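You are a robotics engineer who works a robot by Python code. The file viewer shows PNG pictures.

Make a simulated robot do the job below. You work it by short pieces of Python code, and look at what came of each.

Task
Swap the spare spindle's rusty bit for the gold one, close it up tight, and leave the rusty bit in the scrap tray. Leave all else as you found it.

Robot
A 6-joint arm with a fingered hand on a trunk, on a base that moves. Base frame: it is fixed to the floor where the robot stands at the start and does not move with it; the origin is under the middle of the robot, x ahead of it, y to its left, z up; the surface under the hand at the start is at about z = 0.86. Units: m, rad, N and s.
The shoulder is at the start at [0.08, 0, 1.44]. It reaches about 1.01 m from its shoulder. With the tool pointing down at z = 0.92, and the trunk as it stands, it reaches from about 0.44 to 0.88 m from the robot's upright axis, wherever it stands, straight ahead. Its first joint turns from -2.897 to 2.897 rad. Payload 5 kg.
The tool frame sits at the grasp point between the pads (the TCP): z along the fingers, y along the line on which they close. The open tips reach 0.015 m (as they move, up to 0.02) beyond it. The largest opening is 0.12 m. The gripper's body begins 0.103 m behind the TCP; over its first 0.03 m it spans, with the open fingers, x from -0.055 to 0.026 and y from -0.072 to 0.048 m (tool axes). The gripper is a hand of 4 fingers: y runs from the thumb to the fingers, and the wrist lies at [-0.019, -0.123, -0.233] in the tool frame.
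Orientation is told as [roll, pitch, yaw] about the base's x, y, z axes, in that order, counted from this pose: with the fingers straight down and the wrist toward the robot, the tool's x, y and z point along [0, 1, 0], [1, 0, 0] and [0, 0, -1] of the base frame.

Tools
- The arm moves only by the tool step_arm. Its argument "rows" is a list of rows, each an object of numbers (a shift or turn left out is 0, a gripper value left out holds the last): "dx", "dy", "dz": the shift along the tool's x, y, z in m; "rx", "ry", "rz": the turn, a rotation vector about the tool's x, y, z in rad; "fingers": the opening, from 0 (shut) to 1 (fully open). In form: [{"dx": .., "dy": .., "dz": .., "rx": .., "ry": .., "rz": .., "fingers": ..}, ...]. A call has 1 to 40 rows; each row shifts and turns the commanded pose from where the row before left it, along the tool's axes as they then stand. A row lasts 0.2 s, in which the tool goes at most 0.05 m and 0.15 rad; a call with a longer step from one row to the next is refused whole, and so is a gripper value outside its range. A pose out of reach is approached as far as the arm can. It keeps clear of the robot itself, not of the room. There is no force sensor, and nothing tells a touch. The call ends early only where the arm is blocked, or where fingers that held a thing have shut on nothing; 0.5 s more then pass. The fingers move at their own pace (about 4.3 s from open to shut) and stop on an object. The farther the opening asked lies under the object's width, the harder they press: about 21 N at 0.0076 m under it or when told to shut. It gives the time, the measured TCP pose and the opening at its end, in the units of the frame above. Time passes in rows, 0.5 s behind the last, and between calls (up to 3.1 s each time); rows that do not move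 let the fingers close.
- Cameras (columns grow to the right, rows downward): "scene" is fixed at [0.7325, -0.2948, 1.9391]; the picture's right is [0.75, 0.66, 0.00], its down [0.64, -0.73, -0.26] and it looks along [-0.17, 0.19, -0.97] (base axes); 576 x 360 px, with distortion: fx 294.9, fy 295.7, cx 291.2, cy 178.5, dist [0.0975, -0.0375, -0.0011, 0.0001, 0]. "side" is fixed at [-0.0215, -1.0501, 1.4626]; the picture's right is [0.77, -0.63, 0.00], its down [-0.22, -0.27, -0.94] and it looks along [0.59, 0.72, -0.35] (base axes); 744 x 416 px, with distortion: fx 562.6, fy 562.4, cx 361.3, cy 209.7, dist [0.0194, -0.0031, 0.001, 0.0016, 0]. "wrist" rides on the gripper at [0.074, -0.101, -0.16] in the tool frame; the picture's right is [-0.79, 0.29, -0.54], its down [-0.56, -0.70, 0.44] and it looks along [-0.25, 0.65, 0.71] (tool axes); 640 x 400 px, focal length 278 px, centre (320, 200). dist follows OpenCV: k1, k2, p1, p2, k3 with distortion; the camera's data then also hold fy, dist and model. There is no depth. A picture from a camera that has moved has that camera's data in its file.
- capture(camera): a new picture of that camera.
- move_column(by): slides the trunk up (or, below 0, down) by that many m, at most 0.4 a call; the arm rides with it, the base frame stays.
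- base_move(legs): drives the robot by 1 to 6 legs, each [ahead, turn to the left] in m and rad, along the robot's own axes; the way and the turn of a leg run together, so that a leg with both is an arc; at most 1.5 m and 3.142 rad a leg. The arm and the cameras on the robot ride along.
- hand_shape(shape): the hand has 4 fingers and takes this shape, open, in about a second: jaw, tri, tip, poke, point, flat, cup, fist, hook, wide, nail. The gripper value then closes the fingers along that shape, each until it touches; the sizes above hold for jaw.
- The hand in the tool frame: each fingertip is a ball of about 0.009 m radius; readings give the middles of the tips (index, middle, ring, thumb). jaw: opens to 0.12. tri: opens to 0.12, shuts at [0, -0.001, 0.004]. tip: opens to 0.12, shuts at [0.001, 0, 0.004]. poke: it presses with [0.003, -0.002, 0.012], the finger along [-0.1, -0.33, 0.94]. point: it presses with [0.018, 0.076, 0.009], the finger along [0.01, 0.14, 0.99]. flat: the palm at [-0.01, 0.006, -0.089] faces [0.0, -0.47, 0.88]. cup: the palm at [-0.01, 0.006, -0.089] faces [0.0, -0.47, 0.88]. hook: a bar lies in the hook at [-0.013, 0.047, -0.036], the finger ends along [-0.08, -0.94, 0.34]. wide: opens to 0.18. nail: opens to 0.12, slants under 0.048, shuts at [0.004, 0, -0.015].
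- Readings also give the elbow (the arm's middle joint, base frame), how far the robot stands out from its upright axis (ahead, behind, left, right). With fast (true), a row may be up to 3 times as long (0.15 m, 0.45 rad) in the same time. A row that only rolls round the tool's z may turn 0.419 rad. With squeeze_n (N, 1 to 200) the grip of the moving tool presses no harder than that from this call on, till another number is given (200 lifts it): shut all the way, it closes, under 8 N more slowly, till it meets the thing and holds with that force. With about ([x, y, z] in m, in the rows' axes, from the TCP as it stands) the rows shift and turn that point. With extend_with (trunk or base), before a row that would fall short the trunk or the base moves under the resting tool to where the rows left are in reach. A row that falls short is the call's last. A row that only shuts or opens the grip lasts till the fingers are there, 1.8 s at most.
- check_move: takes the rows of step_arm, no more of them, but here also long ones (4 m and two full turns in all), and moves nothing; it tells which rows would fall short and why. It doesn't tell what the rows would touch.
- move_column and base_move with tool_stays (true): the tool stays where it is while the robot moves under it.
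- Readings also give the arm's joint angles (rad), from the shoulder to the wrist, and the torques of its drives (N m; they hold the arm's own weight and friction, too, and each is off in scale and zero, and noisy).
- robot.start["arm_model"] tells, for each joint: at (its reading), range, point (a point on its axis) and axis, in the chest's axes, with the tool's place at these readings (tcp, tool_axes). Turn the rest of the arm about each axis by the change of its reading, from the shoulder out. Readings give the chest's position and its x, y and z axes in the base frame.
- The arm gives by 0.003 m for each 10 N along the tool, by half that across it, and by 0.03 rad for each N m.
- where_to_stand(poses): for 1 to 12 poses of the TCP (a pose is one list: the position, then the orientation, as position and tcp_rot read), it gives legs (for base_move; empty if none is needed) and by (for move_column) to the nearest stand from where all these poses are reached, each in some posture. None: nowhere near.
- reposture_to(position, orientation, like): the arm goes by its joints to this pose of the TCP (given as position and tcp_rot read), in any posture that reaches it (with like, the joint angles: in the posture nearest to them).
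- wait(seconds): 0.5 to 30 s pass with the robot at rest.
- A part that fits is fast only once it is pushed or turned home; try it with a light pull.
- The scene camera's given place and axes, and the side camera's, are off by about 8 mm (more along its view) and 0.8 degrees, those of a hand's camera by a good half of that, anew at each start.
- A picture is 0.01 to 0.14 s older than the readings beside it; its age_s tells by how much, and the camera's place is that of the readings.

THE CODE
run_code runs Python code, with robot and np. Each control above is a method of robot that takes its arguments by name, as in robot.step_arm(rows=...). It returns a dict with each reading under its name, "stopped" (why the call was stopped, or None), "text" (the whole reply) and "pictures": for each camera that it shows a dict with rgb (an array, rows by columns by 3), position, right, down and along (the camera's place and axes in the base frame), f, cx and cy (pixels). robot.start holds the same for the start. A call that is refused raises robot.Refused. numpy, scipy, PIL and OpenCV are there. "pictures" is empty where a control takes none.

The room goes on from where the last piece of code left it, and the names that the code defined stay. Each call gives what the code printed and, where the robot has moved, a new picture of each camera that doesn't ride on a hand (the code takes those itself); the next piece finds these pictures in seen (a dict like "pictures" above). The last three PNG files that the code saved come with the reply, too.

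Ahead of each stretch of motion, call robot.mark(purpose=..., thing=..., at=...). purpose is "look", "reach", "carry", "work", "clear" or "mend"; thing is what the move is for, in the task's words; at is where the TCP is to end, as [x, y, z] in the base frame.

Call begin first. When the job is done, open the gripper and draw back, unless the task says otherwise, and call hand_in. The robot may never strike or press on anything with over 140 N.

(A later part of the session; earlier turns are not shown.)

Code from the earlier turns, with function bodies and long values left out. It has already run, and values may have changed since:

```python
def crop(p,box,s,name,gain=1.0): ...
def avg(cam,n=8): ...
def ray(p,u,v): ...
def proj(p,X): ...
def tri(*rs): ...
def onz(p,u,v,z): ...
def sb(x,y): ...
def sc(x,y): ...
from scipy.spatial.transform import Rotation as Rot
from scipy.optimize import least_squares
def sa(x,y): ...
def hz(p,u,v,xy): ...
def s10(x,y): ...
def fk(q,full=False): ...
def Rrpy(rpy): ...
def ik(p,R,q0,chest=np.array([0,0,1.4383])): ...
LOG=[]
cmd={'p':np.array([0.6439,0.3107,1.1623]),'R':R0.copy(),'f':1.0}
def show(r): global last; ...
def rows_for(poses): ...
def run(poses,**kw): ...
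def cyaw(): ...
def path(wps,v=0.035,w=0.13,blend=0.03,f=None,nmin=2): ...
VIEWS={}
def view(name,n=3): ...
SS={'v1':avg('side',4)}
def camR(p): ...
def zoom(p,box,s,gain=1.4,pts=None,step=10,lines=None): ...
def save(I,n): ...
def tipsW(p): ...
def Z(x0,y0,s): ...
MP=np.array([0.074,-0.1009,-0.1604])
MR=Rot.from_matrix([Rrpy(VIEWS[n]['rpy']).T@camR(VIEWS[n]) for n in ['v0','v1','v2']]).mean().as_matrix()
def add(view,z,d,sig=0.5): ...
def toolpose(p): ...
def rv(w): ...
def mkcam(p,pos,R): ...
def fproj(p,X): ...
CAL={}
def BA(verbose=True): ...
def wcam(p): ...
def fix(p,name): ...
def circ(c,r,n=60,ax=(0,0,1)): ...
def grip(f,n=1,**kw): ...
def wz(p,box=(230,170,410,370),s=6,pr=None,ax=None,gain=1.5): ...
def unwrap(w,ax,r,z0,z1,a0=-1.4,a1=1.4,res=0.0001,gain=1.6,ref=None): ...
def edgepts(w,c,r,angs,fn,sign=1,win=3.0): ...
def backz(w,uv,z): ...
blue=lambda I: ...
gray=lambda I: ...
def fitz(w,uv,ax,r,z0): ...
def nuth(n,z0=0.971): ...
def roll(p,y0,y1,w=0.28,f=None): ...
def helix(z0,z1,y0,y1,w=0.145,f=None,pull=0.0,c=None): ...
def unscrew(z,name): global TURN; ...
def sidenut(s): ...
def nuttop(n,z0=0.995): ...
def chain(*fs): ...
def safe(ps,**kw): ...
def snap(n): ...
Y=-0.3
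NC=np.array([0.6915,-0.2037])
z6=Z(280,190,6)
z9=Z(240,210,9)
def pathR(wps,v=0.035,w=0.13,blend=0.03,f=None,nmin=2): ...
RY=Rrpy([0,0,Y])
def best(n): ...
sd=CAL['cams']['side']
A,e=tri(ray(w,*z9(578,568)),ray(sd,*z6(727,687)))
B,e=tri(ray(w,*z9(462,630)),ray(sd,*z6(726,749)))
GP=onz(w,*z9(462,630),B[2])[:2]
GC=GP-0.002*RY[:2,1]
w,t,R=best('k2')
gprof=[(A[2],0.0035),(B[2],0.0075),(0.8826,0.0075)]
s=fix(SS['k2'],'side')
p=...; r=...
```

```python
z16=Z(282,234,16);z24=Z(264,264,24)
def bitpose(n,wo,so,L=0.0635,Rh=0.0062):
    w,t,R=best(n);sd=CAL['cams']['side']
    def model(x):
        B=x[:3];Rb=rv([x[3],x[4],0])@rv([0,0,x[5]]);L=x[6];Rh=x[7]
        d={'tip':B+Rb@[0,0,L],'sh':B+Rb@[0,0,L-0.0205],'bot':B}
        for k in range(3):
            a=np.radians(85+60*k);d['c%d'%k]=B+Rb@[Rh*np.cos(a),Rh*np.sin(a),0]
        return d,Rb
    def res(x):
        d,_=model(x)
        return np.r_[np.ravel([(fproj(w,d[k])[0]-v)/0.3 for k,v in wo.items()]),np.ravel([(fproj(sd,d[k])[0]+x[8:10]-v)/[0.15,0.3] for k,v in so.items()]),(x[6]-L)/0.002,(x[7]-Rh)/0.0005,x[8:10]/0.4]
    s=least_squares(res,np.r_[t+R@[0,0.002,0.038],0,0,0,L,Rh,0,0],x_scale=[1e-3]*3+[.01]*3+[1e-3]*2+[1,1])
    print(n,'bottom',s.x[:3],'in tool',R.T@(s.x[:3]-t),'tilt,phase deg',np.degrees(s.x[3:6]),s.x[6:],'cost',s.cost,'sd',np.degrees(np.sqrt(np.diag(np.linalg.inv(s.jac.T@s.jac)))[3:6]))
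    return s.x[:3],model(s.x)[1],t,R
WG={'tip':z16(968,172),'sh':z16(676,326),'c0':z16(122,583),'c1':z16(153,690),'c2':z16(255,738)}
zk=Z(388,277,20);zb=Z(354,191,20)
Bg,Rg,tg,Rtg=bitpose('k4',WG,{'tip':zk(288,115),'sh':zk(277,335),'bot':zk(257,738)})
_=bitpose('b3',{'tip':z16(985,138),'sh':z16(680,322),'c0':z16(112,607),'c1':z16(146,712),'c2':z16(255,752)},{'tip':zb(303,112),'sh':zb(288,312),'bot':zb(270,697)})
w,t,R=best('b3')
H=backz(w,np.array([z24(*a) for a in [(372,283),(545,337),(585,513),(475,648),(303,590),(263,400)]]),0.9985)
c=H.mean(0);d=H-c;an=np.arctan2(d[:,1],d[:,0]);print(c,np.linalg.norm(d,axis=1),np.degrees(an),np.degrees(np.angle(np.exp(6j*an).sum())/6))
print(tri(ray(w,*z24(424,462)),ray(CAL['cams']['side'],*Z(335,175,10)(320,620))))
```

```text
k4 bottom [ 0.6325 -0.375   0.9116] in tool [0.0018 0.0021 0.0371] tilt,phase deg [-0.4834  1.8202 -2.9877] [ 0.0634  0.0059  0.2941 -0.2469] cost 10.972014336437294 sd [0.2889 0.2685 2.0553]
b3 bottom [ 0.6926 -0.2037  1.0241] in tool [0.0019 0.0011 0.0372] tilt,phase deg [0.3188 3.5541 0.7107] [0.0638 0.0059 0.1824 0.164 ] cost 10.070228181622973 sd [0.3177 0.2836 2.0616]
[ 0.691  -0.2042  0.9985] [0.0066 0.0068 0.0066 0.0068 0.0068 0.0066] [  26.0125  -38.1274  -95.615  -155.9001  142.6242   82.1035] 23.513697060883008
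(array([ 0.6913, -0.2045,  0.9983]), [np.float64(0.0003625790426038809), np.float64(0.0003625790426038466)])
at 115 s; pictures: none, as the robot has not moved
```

```python
bt=Rtg.T@(Bg-tg)
RG=rv([0,0,np.radians(-0.7)])@Rg.T@cmd['R']
SK=np.array([0.6914,-0.2042])
def tcp_for(z,xy=None): return np.r_[SK if xy is None else xy,z]-RG@bt
cmd['p']=tg.copy()
ps=chain(lambda:pathR([((0.635,-0.365,1.03),RY),((0.66,-0.29,1.078),RG),(tcp_for(1.04),RG),(tcp_for(1.018),RG)],v=0.03,blend=0.03),lambda:pathR([(tcp_for(1.005),RG)],v=0.006))
r=safe(ps);snap('i1');view('i1',8);SS['i1']=avg('side',10)
def look(n):
    w,t,R=best(n);print('best',t,'bottom',t+R@bt)
    save(zoom(VIEWS[n],(272,234,354,296),14,1.6),'a.png')
    save(zoom(SS[n],(350,200,386,255),20,1.7),'b.png')
look('i1')
```

```text
t 117.9 stopped None pos [0.6872, -0.2048, 1.0438] rot [0.017, -0.025, -0.259] w 0.006
  cmd [ 0.6878 -0.2057  1.042 ] [ 0.0175 -0.0279 -0.2603] err mm [-0.581   0.9471  1.8211]
  tips [[0.0118, 0.013, 0.0037], [-0.0115, 0.0105, 0.0046], [-0.033, -0.0059, -0.0778], [0.0, -0.0117, 0.0022]]
  q [0.387, 0.478, 0.0, 1.745, 0.093, -1.559, -0.089] tau [0.08, 20.14, -1.21, 9.4, 0.45, 1.58, 0.0] chest [0.0005, -0.0004, 1.4386]
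  camtcp [ 0.687  -0.206   1.0414] fk [ 0.6878 -0.2051  1.041 ]
best [ 0.6874 -0.2053  1.0421] bottom [ 0.6909 -0.2037  1.0051]
at 118 s; pictures: scene, side, a.png, b.png
```

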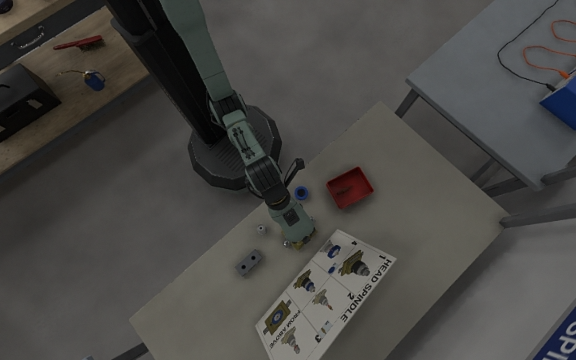

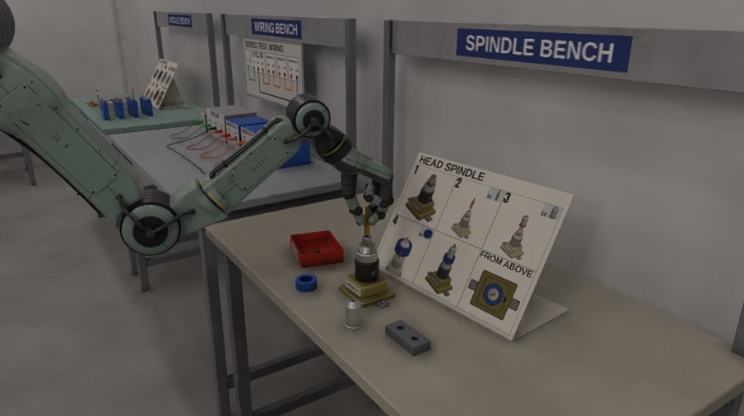

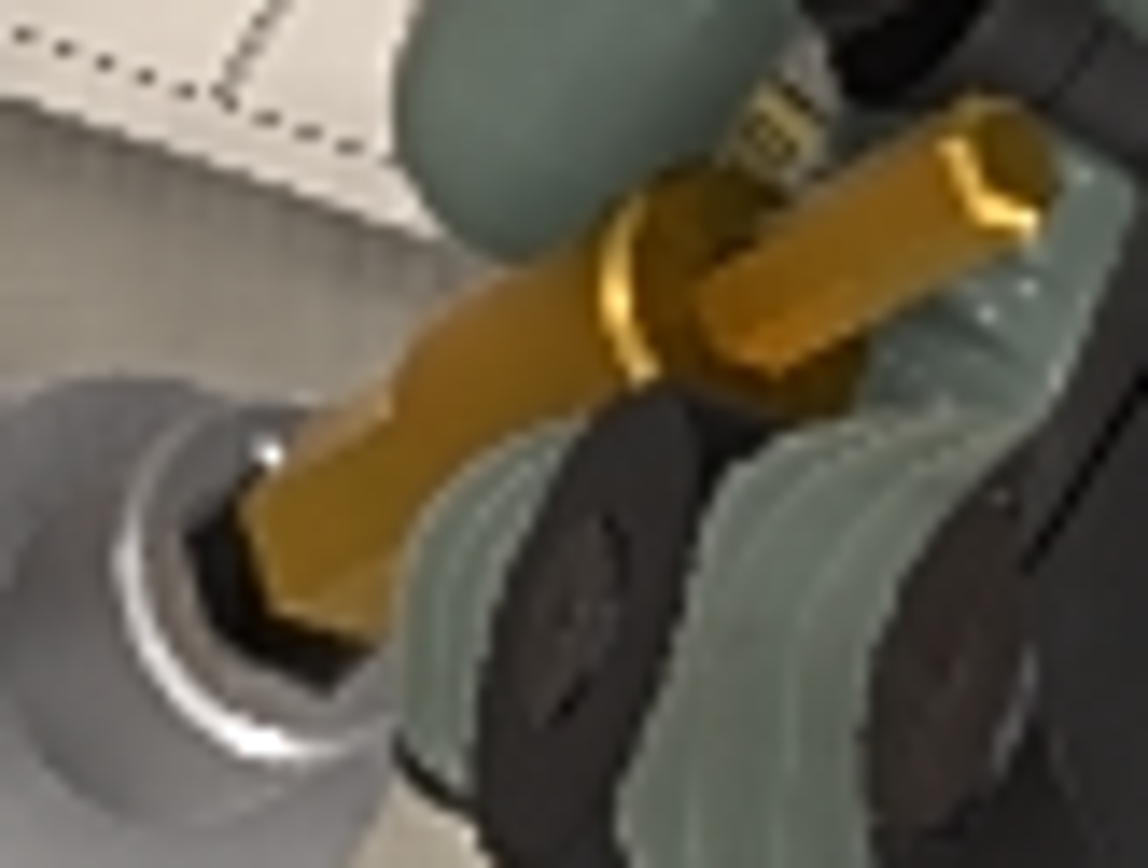

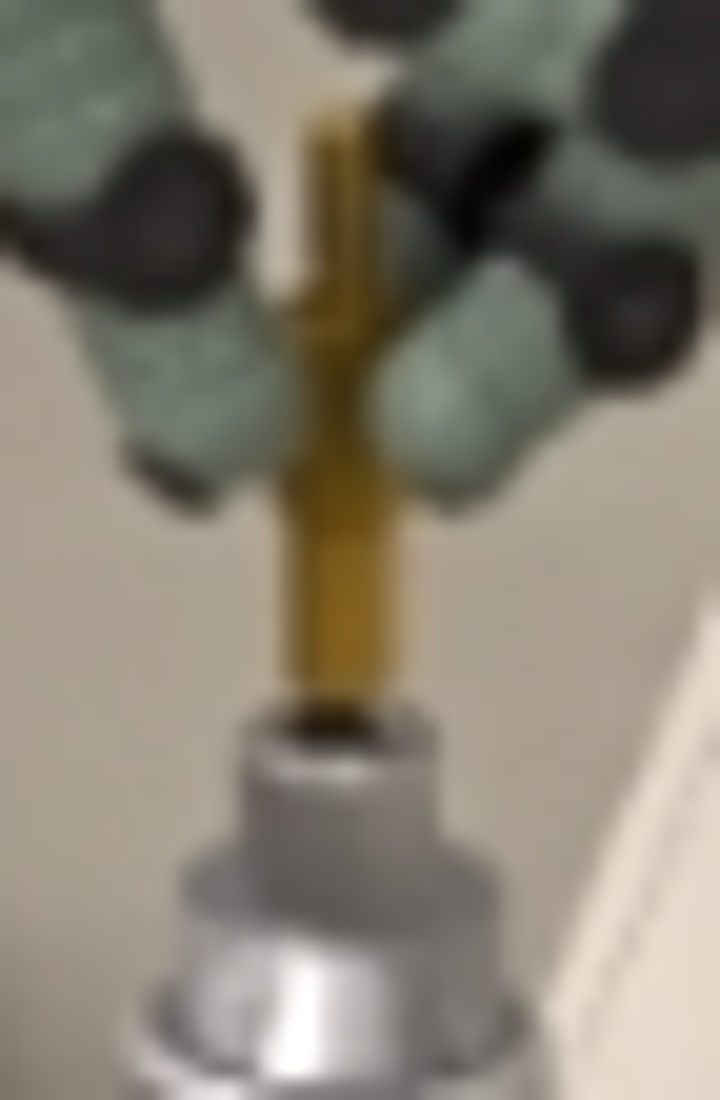

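```python
SK2=SK+[-0.0003,-0.00025]
r=run(pathR([(tcp_for(1.002,SK2),RG),(tcp_for(0.993,SK2),RG)],v=0.003));snap('i2');look('i2')
```

```text
t 119.4 stopped None pos [0.6863, -0.2053, 1.031] rot [0.018, -0.025, -0.262] w 0.0059
  cmd [ 0.6875 -0.206   1.03  ] [ 0.0175 -0.0279 -0.2603] err mm [-1.181   0.6971  1.0211]
  tips [[0.0118, 0.013, 0.0037], [-0.0115, 0.0105, 0.0046], [-0.033, -0.0059, -0.0778], [0.0, -0.0117, 0.0022]]
  q [0.387, 0.463, 0.0, 1.735, 0.093, -1.531, -0.093] tau [-0.01, 19.15, -1.63, 8.55, 0.39, 1.13, -0.03] chest [0.0004, -0.0004, 1.4386]
  camtcp [ 0.687  -0.2068  1.0295] fk [ 0.6875 -0.2051  1.0307]
best [ 0.6869 -0.2057  1.0304] bottom [ 0.6905 -0.2042  0.9934]
at 119 s; pictures: scene, side, a.png, b.png
```

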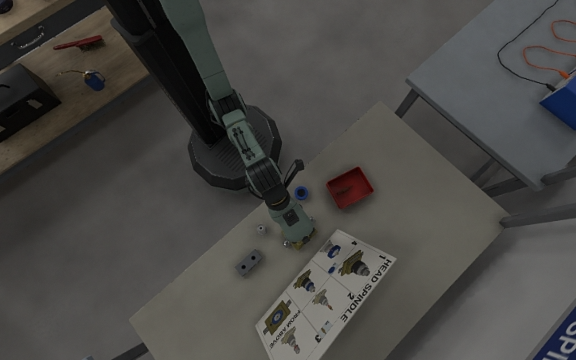

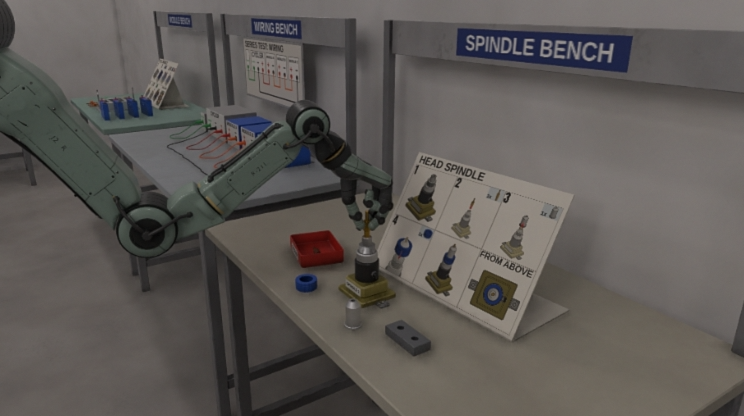

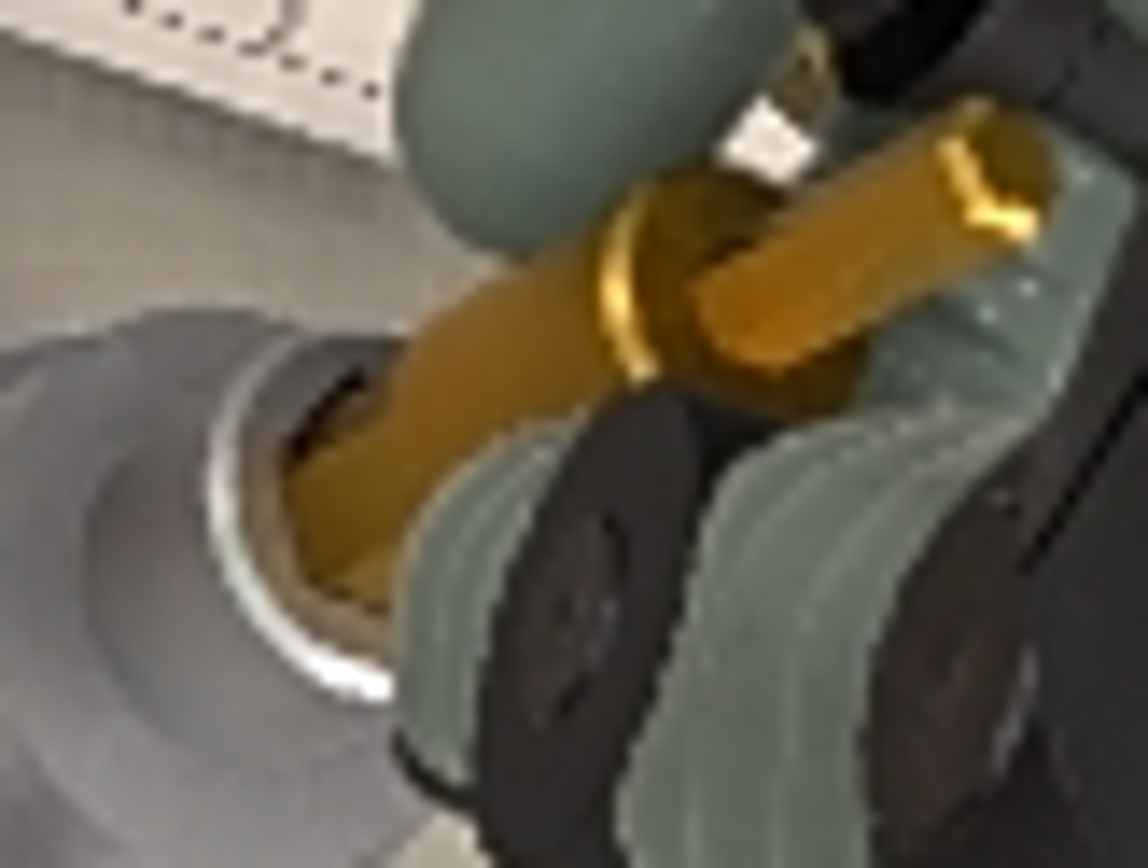

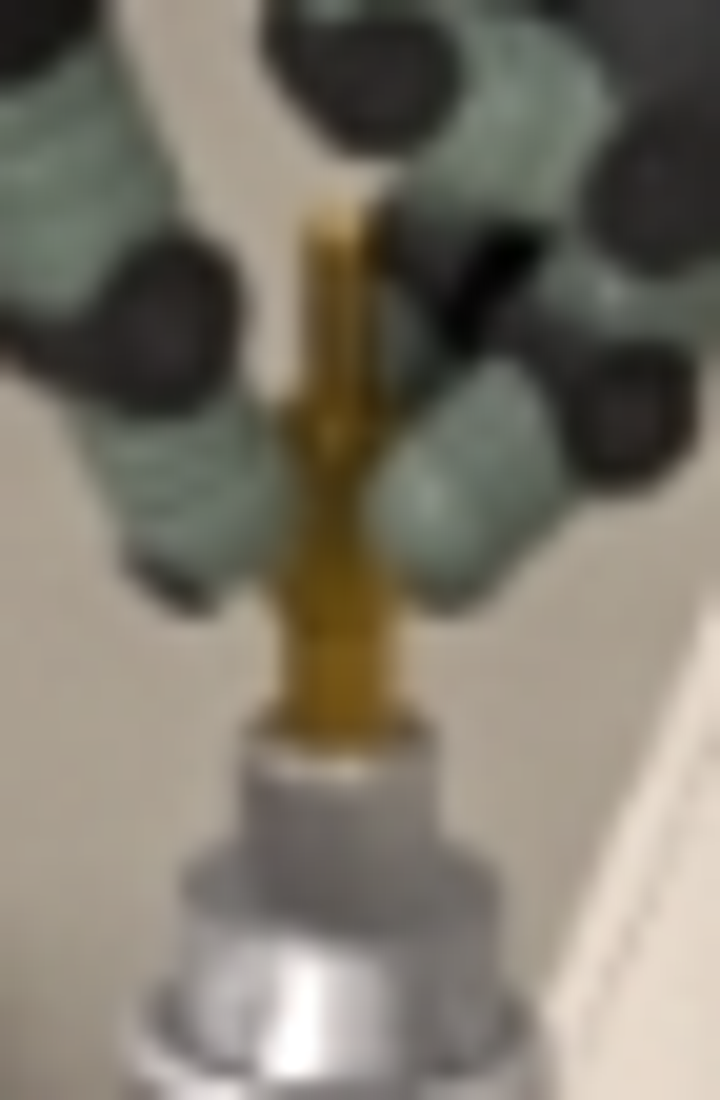

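```python
SK3=SK+[0.0003,-0.0002]
r=run(pathR([(tcp_for(0.989,SK3),RG),(tcp_for(0.9805,SK3),RG)],v=0.0035));snap('i3');look('i3')
save(np.hstack([zoom(SS[n],(350,205,386,255),20,1.7) for n in ['b1','i3']]),'b.png')
```

```text
t 120.5 stopped None pos [0.6865, -0.2059, 1.0197] rot [0.018, -0.025, -0.26] w 0.006
  cmd [ 0.6881 -0.2059  1.0175] [ 0.0175 -0.0279 -0.2603] err mm [-1.581   0.0471  2.2211]
  tips [[0.0118, 0.013, 0.0037], [-0.0127, 0.0108, 0.0038], [-0.033, -0.0059, -0.0778], [0.0, -0.0117, 0.0022]]
  q [0.386, 0.45, 0.0, 1.717, 0.093, -1.501, -0.094] tau [0.13, 17.26, -1.2, 8.38, 0.31, 1.35, 0.01] chest [0.0002, -0.0003, 1.4386]
  camtcp [ 0.6867 -0.2055  1.0203] fk [ 0.6879 -0.2045  1.0185]
best [ 0.687  -0.2053  1.0195] bottom [ 0.6906 -0.2037  0.9825]
at 121 s; pictures: scene, side, a.png, b.png
```

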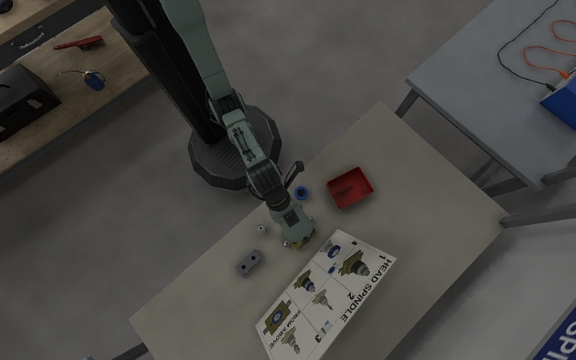

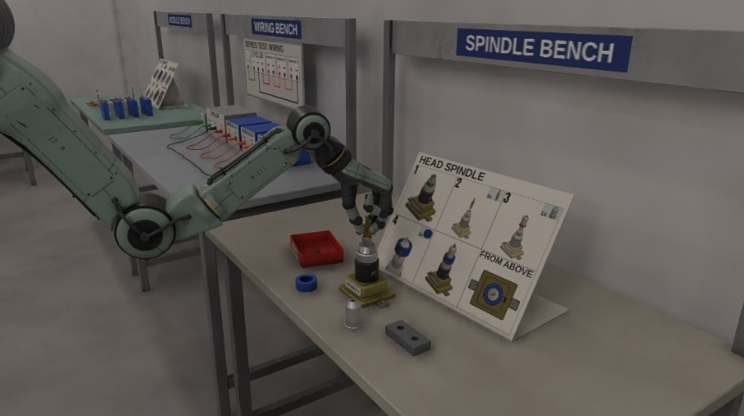

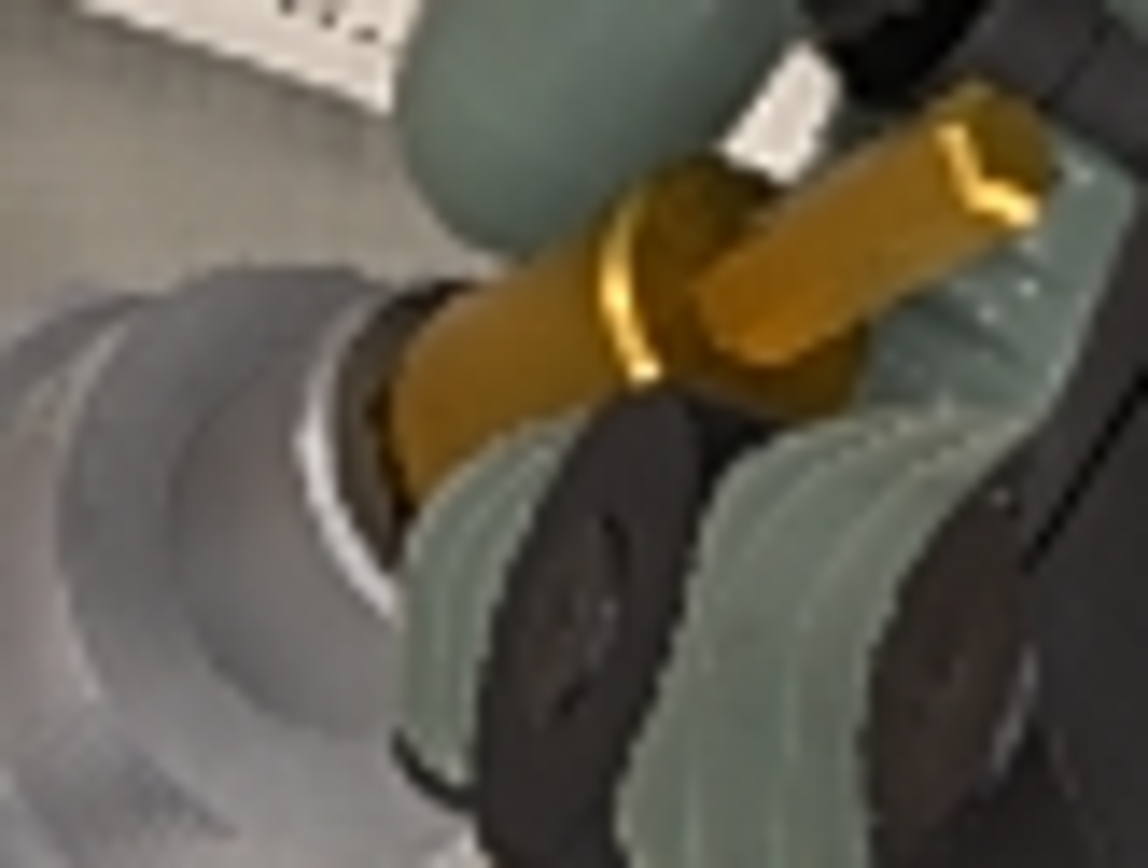

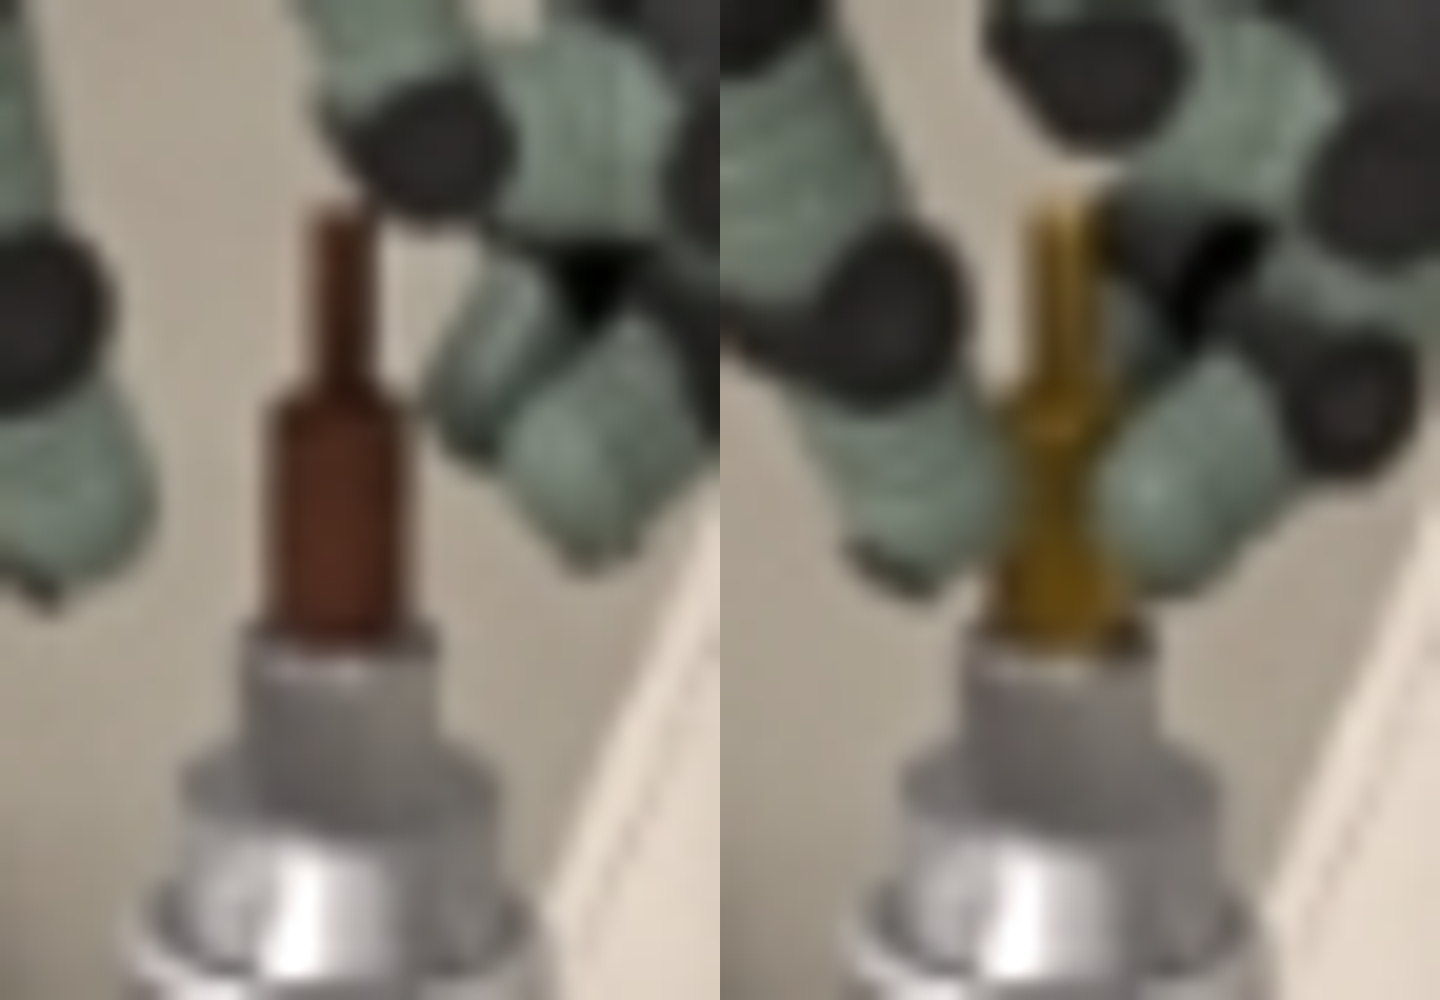

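```python
robot.mark(purpose='clear',thing='gold bit',at=[0.688,-0.205,1.019])
r=grip(0.28);snap('i4')
robot.mark(purpose='reach',thing='silver nose of the spare spindle',at=[0.587,-0.287,0.8965])
cmd['p']=best('i4')[1]
NG=best('s5')[1][:2];print(NG,best('s4')[1],best('s6')[1])
ps=pathR([((0.688,-0.205,1.088),RY),((0.60,-0.275,1.075),RY),((*NG,0.97),RY),((*NG,0.8965),RY)],v=0.028,blend=0.022)
ps=[(a,b,0.42 if k>1 else None) for k,(a,b,c) in enumerate(ps)]
r=safe(ps);snap('m1');print(best('m1')[1])
save(np.hstack([wz(VIEWS[n],(260,200,370,320),7) for n in ['s5','m1']]),'a.png')
save(np.hstack([zoom(SS[n],(350,205,386,255),14,1.7) for n in ['b1','i4','m1']]),'b.png')
```

```text
t 122.0 stopped None pos [0.6873, -0.2049, 1.0188] rot [0.018, -0.025, -0.26] w 0.0335
  cmd [ 0.6881 -0.2059  1.0175] [ 0.0175 -0.0279 -0.2603] err mm [-0.781   1.0471  1.3211]
  tips [[0.0114, 0.0254, 0.0046], [-0.0119, 0.0258, 0.0045], [-0.0329, -0.0081, -0.0671], [0.0005, -0.027, 0.0045]]
  q [0.387, 0.449, 0.0, 1.716, 0.093, -1.499, -0.096] tau [0.26, 19.31, -1.26, 9.63, 0.34, 1.4, 0.02] chest [0.0003, -0.0004, 1.4386]
  camtcp [ 0.688  -0.2053  1.0179] fk [ 0.6877 -0.2053  1.0177]
[ 0.5871 -0.2865] [ 0.5869 -0.2869  0.8972] [ 0.5873 -0.2866  0.8935]
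t 125.2 stopped None pos [0.5871, -0.2871, 0.8952] rot [0.002, 0.002, -0.299] w 0.0473
  cmd [ 0.5871 -0.2865  0.8965] [ 0.   0.  -0.3] err mm [-0.0255 -0.5553 -1.3   ]
  tips [[0.0107, 0.034, 0.0043], [-0.0116, 0.0343, 0.0042], [-0.0333, -0.0084, -0.0652], [0.0003, -0.0348, 0.0041]]
  q [0.611, 0.244, 0.0, 1.663, 0.195, -1.293, -0.307] tau [0.34, 15.25, -1.05, 10.41, 0.51, 1.34, 0.08] chest [0.0005, -0.0005, 1.4386]
  camtcp [ 0.5872 -0.287   0.896 ] fk [ 0.5879 -0.2869  0.8954]
[ 0.5874 -0.287   0.8955]
at 125 s; pictures: scene, side, a.png, b.png
```

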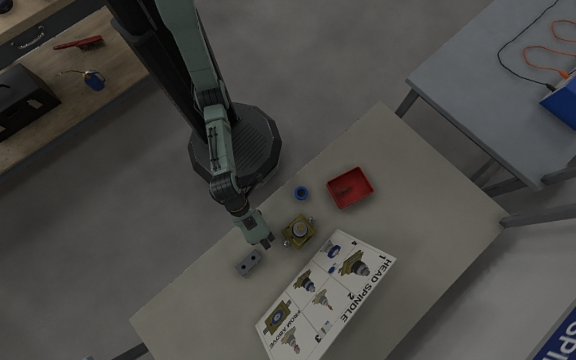

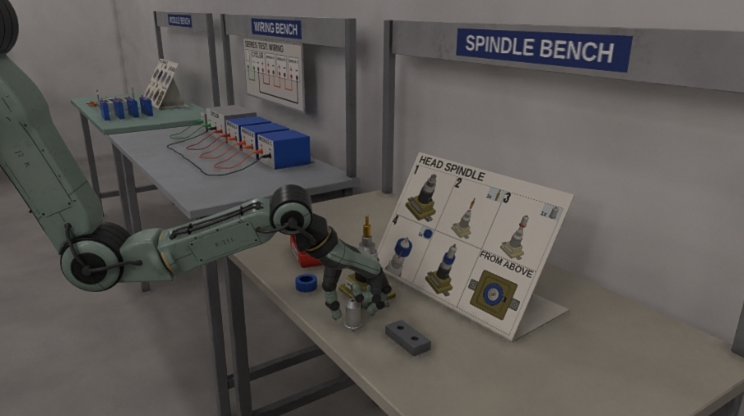

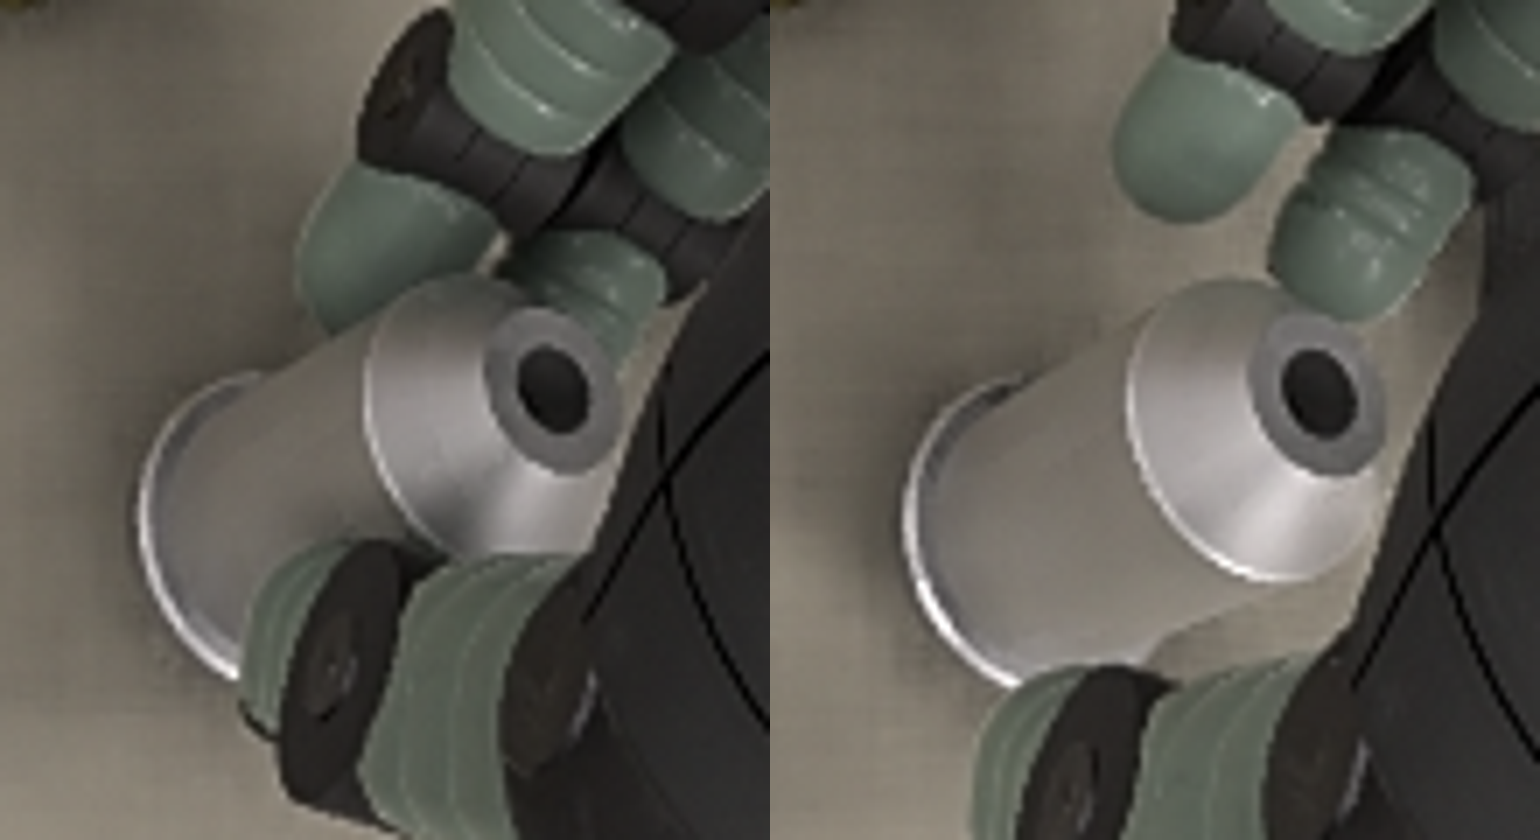

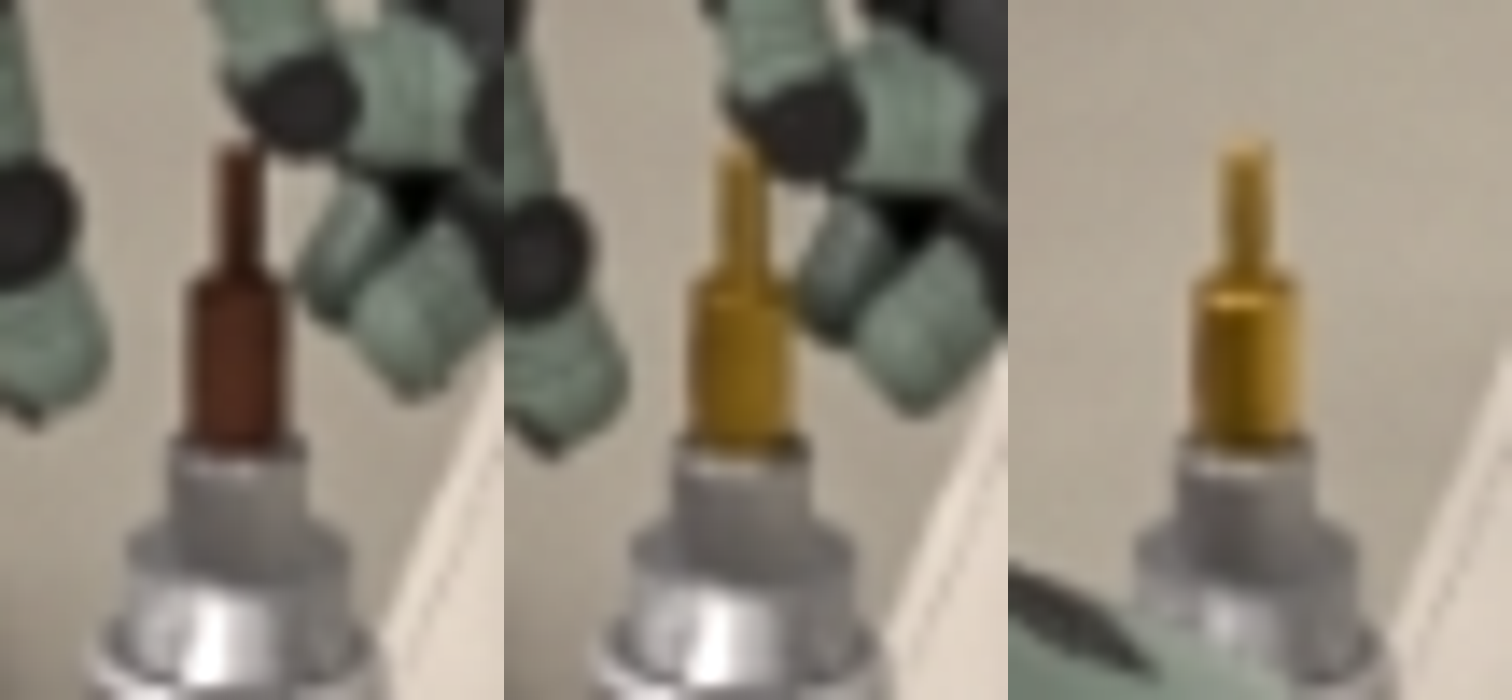

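```python
r=grip(0.12,squeeze_n=14);snap('m2')
robot.mark(purpose='carry',thing='silver nose of the spare spindle',at=[0.6915,-0.2037,1.018])
if 0.018<r['width']<0.025:
    cmd['p']=(cmd['p']+best('m2')[1])/2
    ps=chain(lambda:pathR([((*NG,0.97),RY),((0.60,-0.275,1.105),RY),((*NC,1.112),RY),((*NC,1.085),RY)],v=0.028,blend=0.02),lambda:pathR([((*NC,1.068),RY)],v=0.01))
    r=safe(ps);snap('m3');print(best('m3')[1])
    save(np.hstack([wz(VIEWS[n],(240,210,360,340),7) for n in ['s3','m3']]),'a.png')
    save(np.hstack([zoom(SS[n],(345,185,391,255),14,1.7) for n in ['s3','m3']]),'b.png')
```

```text
t 126.7 stopped None pos [0.587, -0.2871, 0.895] rot [0.002, 0.0, -0.299] w 0.0245
  cmd [ 0.5871 -0.2865  0.8965] [ 0.   0.  -0.3] err mm [-0.1255 -0.5553 -1.5   ]
  tips [[0.0104, 0.0203, 0.0052], [-0.0109, 0.0221, 0.0039], [-0.0338, -0.008, -0.0713], [0.0, -0.0201, 0.0029]]
  q [0.611, 0.243, 0.0, 1.663, 0.195, -1.29, -0.307] tau [0.06, 15.16, -1.41, 10.1, 0.61, 1.3, 0.16] chest [0.0004, -0.0005, 1.4386]
  camtcp [ 0.5872 -0.2871  0.8959] fk [ 0.5879 -0.287   0.8951]
t 130.4 stopped None pos [0.6899, -0.2042, 1.0682] rot [0.002, 0.002, -0.299] w 0.0236
  cmd [ 0.6915 -0.2037  1.068 ] [ 0.   0.  -0.3] err mm [-1.6 -0.5  0.2]
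  tips [[0.0112, 0.0197, 0.0044], [-0.011, 0.0212, 0.0036], [-0.0331, -0.0053, -0.0771], [0.0, -0.0201, 0.0029]]
  q [0.363, 0.532, 0.0, 1.752, 0.04, -1.641, -0.049] tau [-0.54, 20.56, -0.92, 9.3, 0.26, 1.54, 0.1] chest [0.0003, -0.0006, 1.4386]
  camtcp [ 0.6902 -0.2031  1.0689] fk [ 0.6914 -0.2033  1.0675]
[ 0.6905 -0.2035  1.0682]
at 130 s; pictures: scene, side, a.png, b.png
```

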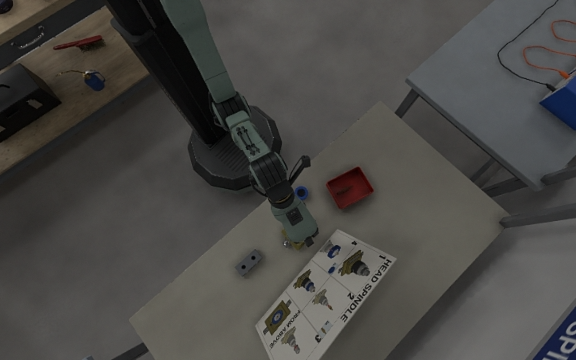

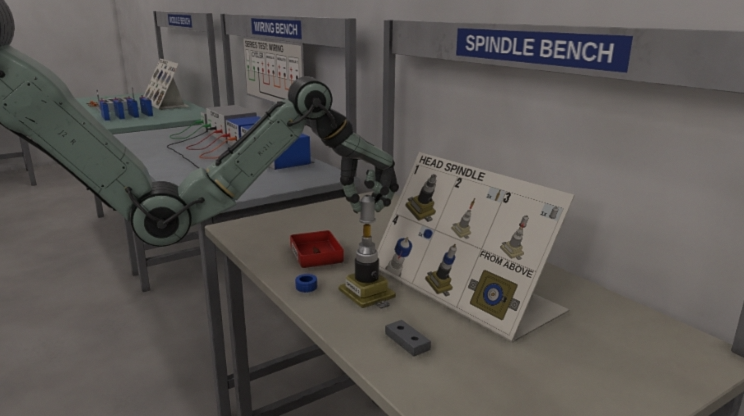

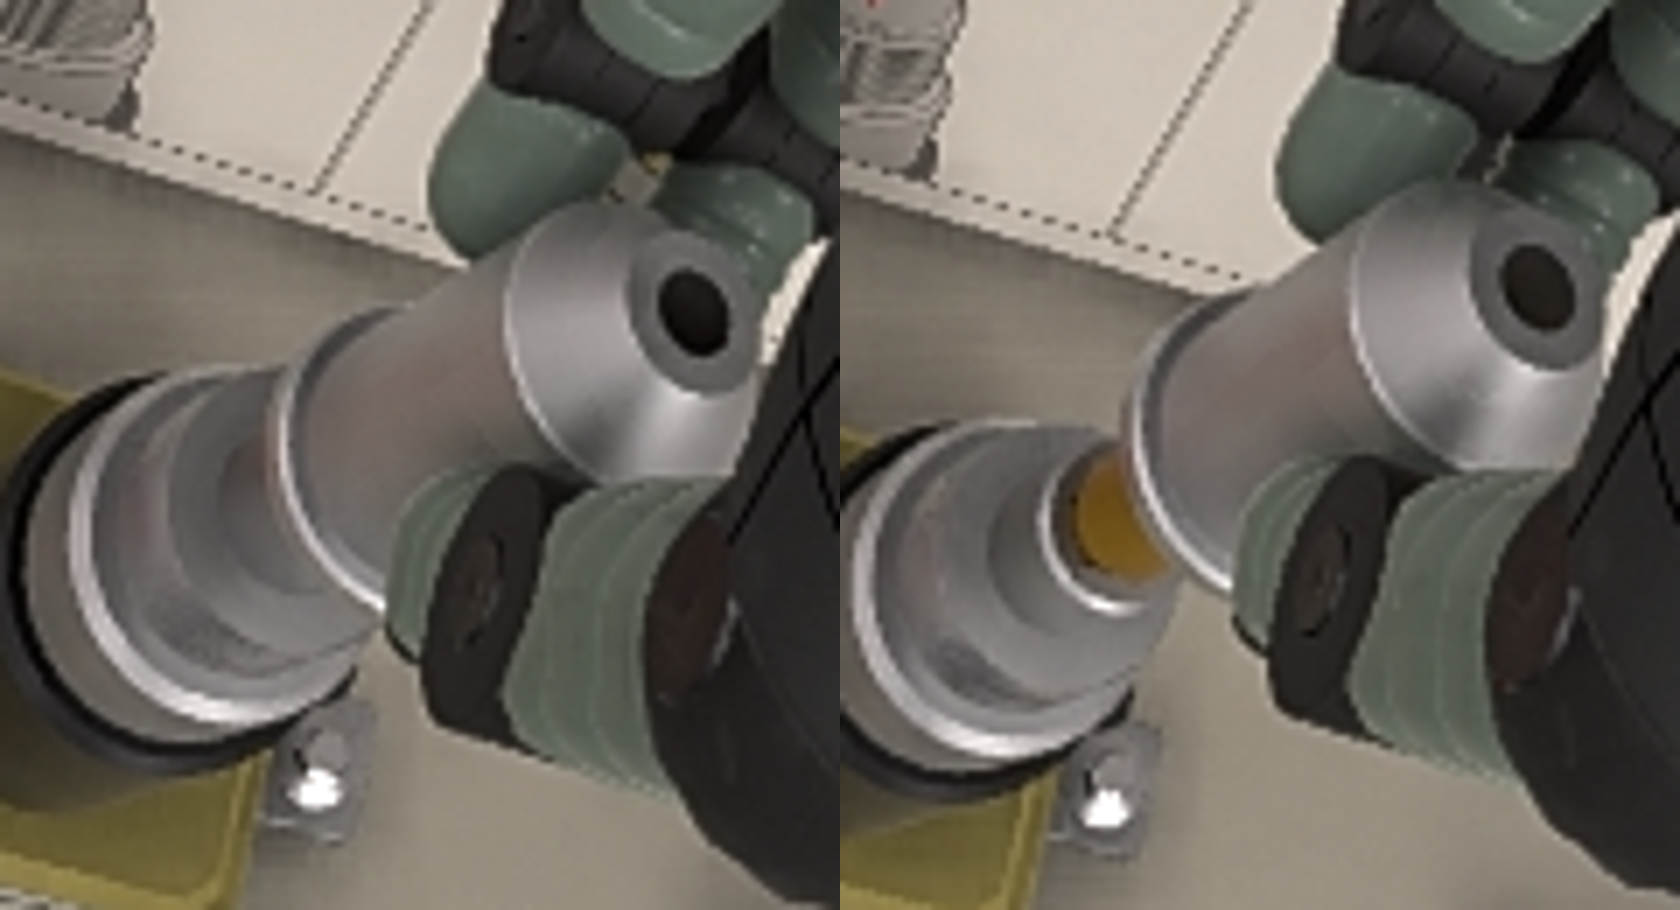

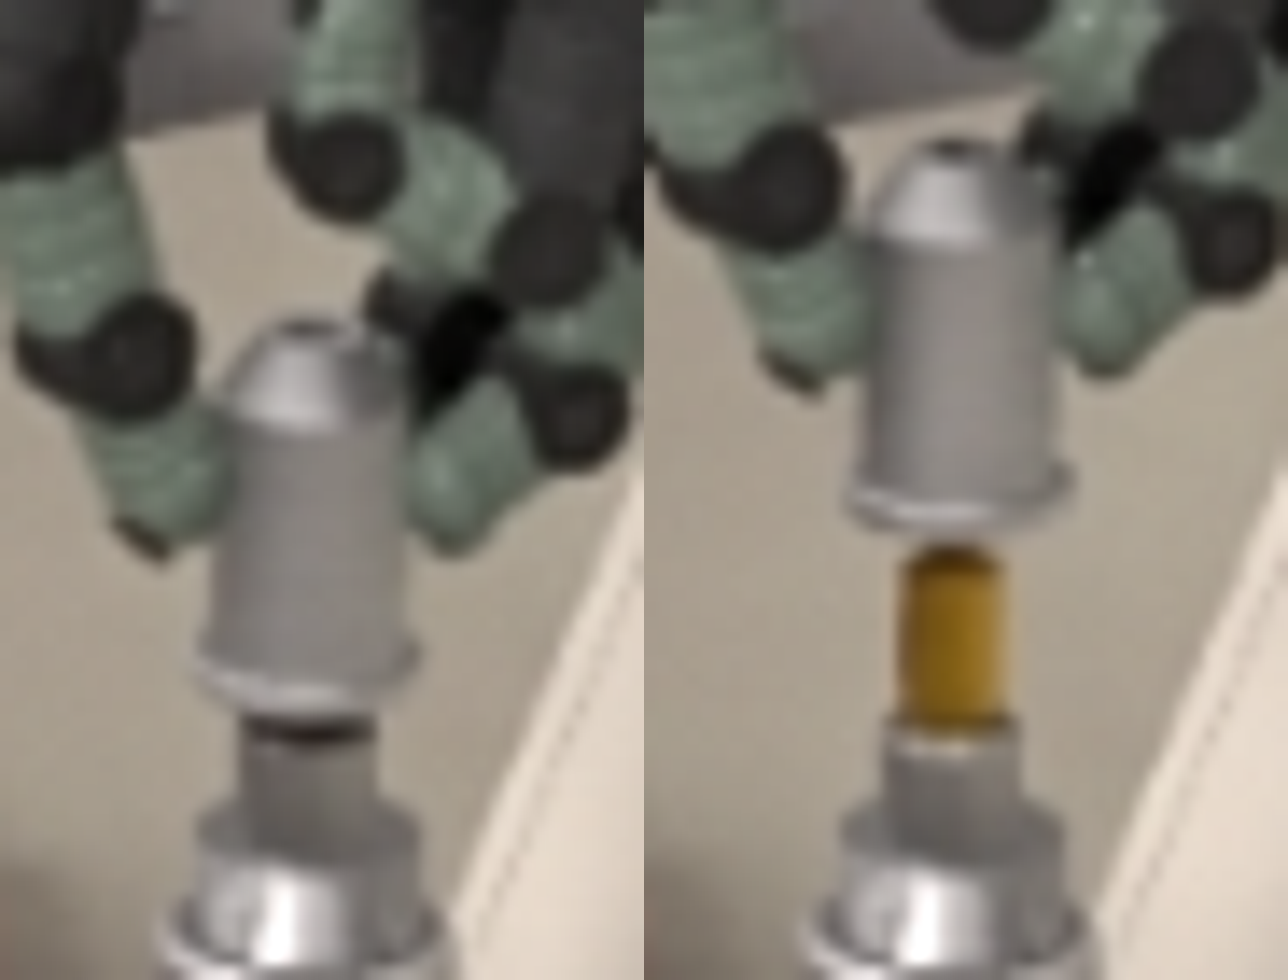

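```python
def fitc(w,c,r,angs,fn,sign,win=3,it=2,freer=False):
    c=np.array(c,float)
    for i in range(it):
        uv=edgepts(w,c,r,angs,fn,sign,win if i==0 else 1.5);Q=backz(w,uv,c[2])[:,:2]
        s=least_squares(lambda x:(np.linalg.norm(Q-x[:2],axis=1)-(x[2] if freer else r))*1e3,np.r_[c[:2],r],loss='soft_l1',f_scale=.2,x_scale=1e-3)
        c[:2]=s.x[:2];r=s.x[2] if freer else r
    return c,r,round(float(np.std(s.fun)),2),len(uv)
def nosefit(n,dy):
    w,t,R=best(n);o=t+R@[0,dy,0];out={}
    out['collar']=fitc(w,np.r_[SK,0.9458],0.023,np.linspace(-1.0,1.0,40),gray,-1,2.5)
    out['hole']=fitc(w,o+[0,0,0.019],0.0043,np.linspace(-3.1,3.1,40),gray,1,3,freer=True)
    out['flange']=fitc(w,o+[0,0,-0.0335],0.0172,np.linspace(-0.7,0.5,30),gray,-1,2.5)
    print(n,t)
    for k,v in out.items(): print('  ',k,v,'rel mm',(v[0]-out['collar'][0])[:2]*1e3)
    return zoom(w,(230,210,360,340),6,1.5,lines=[fproj(w,circ(v[0],v[1])) for v in out.values()])
a=[nosefit('s1',-0.001),nosefit('s2',0),nosefit('s3',0),nosefit('m3',0.002)]
save(np.hstack(a[2:]),'a.png')
```

```text
s1 [ 0.6935 -0.2031  1.0182]
   collar (array([ 0.6924, -0.2045,  0.9458]), 0.023, 0.1, 40) rel mm [0. 0.]
   hole (array([ 0.6921, -0.2043,  1.0372]), np.float64(0.00463660825464449), 0.37, 39) rel mm [-0.3276  0.245 ]
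   flange (array([ 0.6918, -0.2032,  0.9847]), 0.0172, 0.08, 30) rel mm [-0.6399  1.3535]
s2 [ 0.6918 -0.2033  1.0174]
   collar (array([ 0.6923, -0.2042,  0.9458]), 0.023, 0.11, 40) rel mm [0. 0.]
   hole (array([ 0.6923, -0.2049,  1.0364]), np.float64(0.004345455016781713), 0.29, 37) rel mm [-0.0762 -0.7092]
   flange (array([ 0.6916, -0.2038,  0.9839]), 0.0172, 0.09, 30) rel mm [-0.7668  0.3921]
s3 [ 0.6901 -0.2047  1.0433]
   collar (array([ 0.6913, -0.2046,  0.9458]), 0.023, 0.12, 40) rel mm [0. 0.]
   hole (array([ 0.6906, -0.2061,  1.0623]), np.float64(0.004190099699231652), 0.08, 40) rel mm [-0.7173 -1.4731]
   flange (array([ 0.6898, -0.2052,  1.0098]), 0.0172, 0.09, 30) rel mm [-1.4879 -0.5503]
m3 [ 0.6905 -0.2035  1.0682]
   collar (array([ 0.6914, -0.2043,  0.9458]), 0.023, 0.08, 40) rel mm [0. 0.]
   hole (array([ 0.6936, -0.2055,  1.0872]), np.float64(0.004316824951759647), 0.08, 40) rel mm [ 2.2202 -1.1462]
   flange (array([ 0.6922, -0.2053,  1.0347]), 0.0172, 0.08, 30) rel mm [ 0.8086 -1.0195]
at 130 s; pictures: a.png
```

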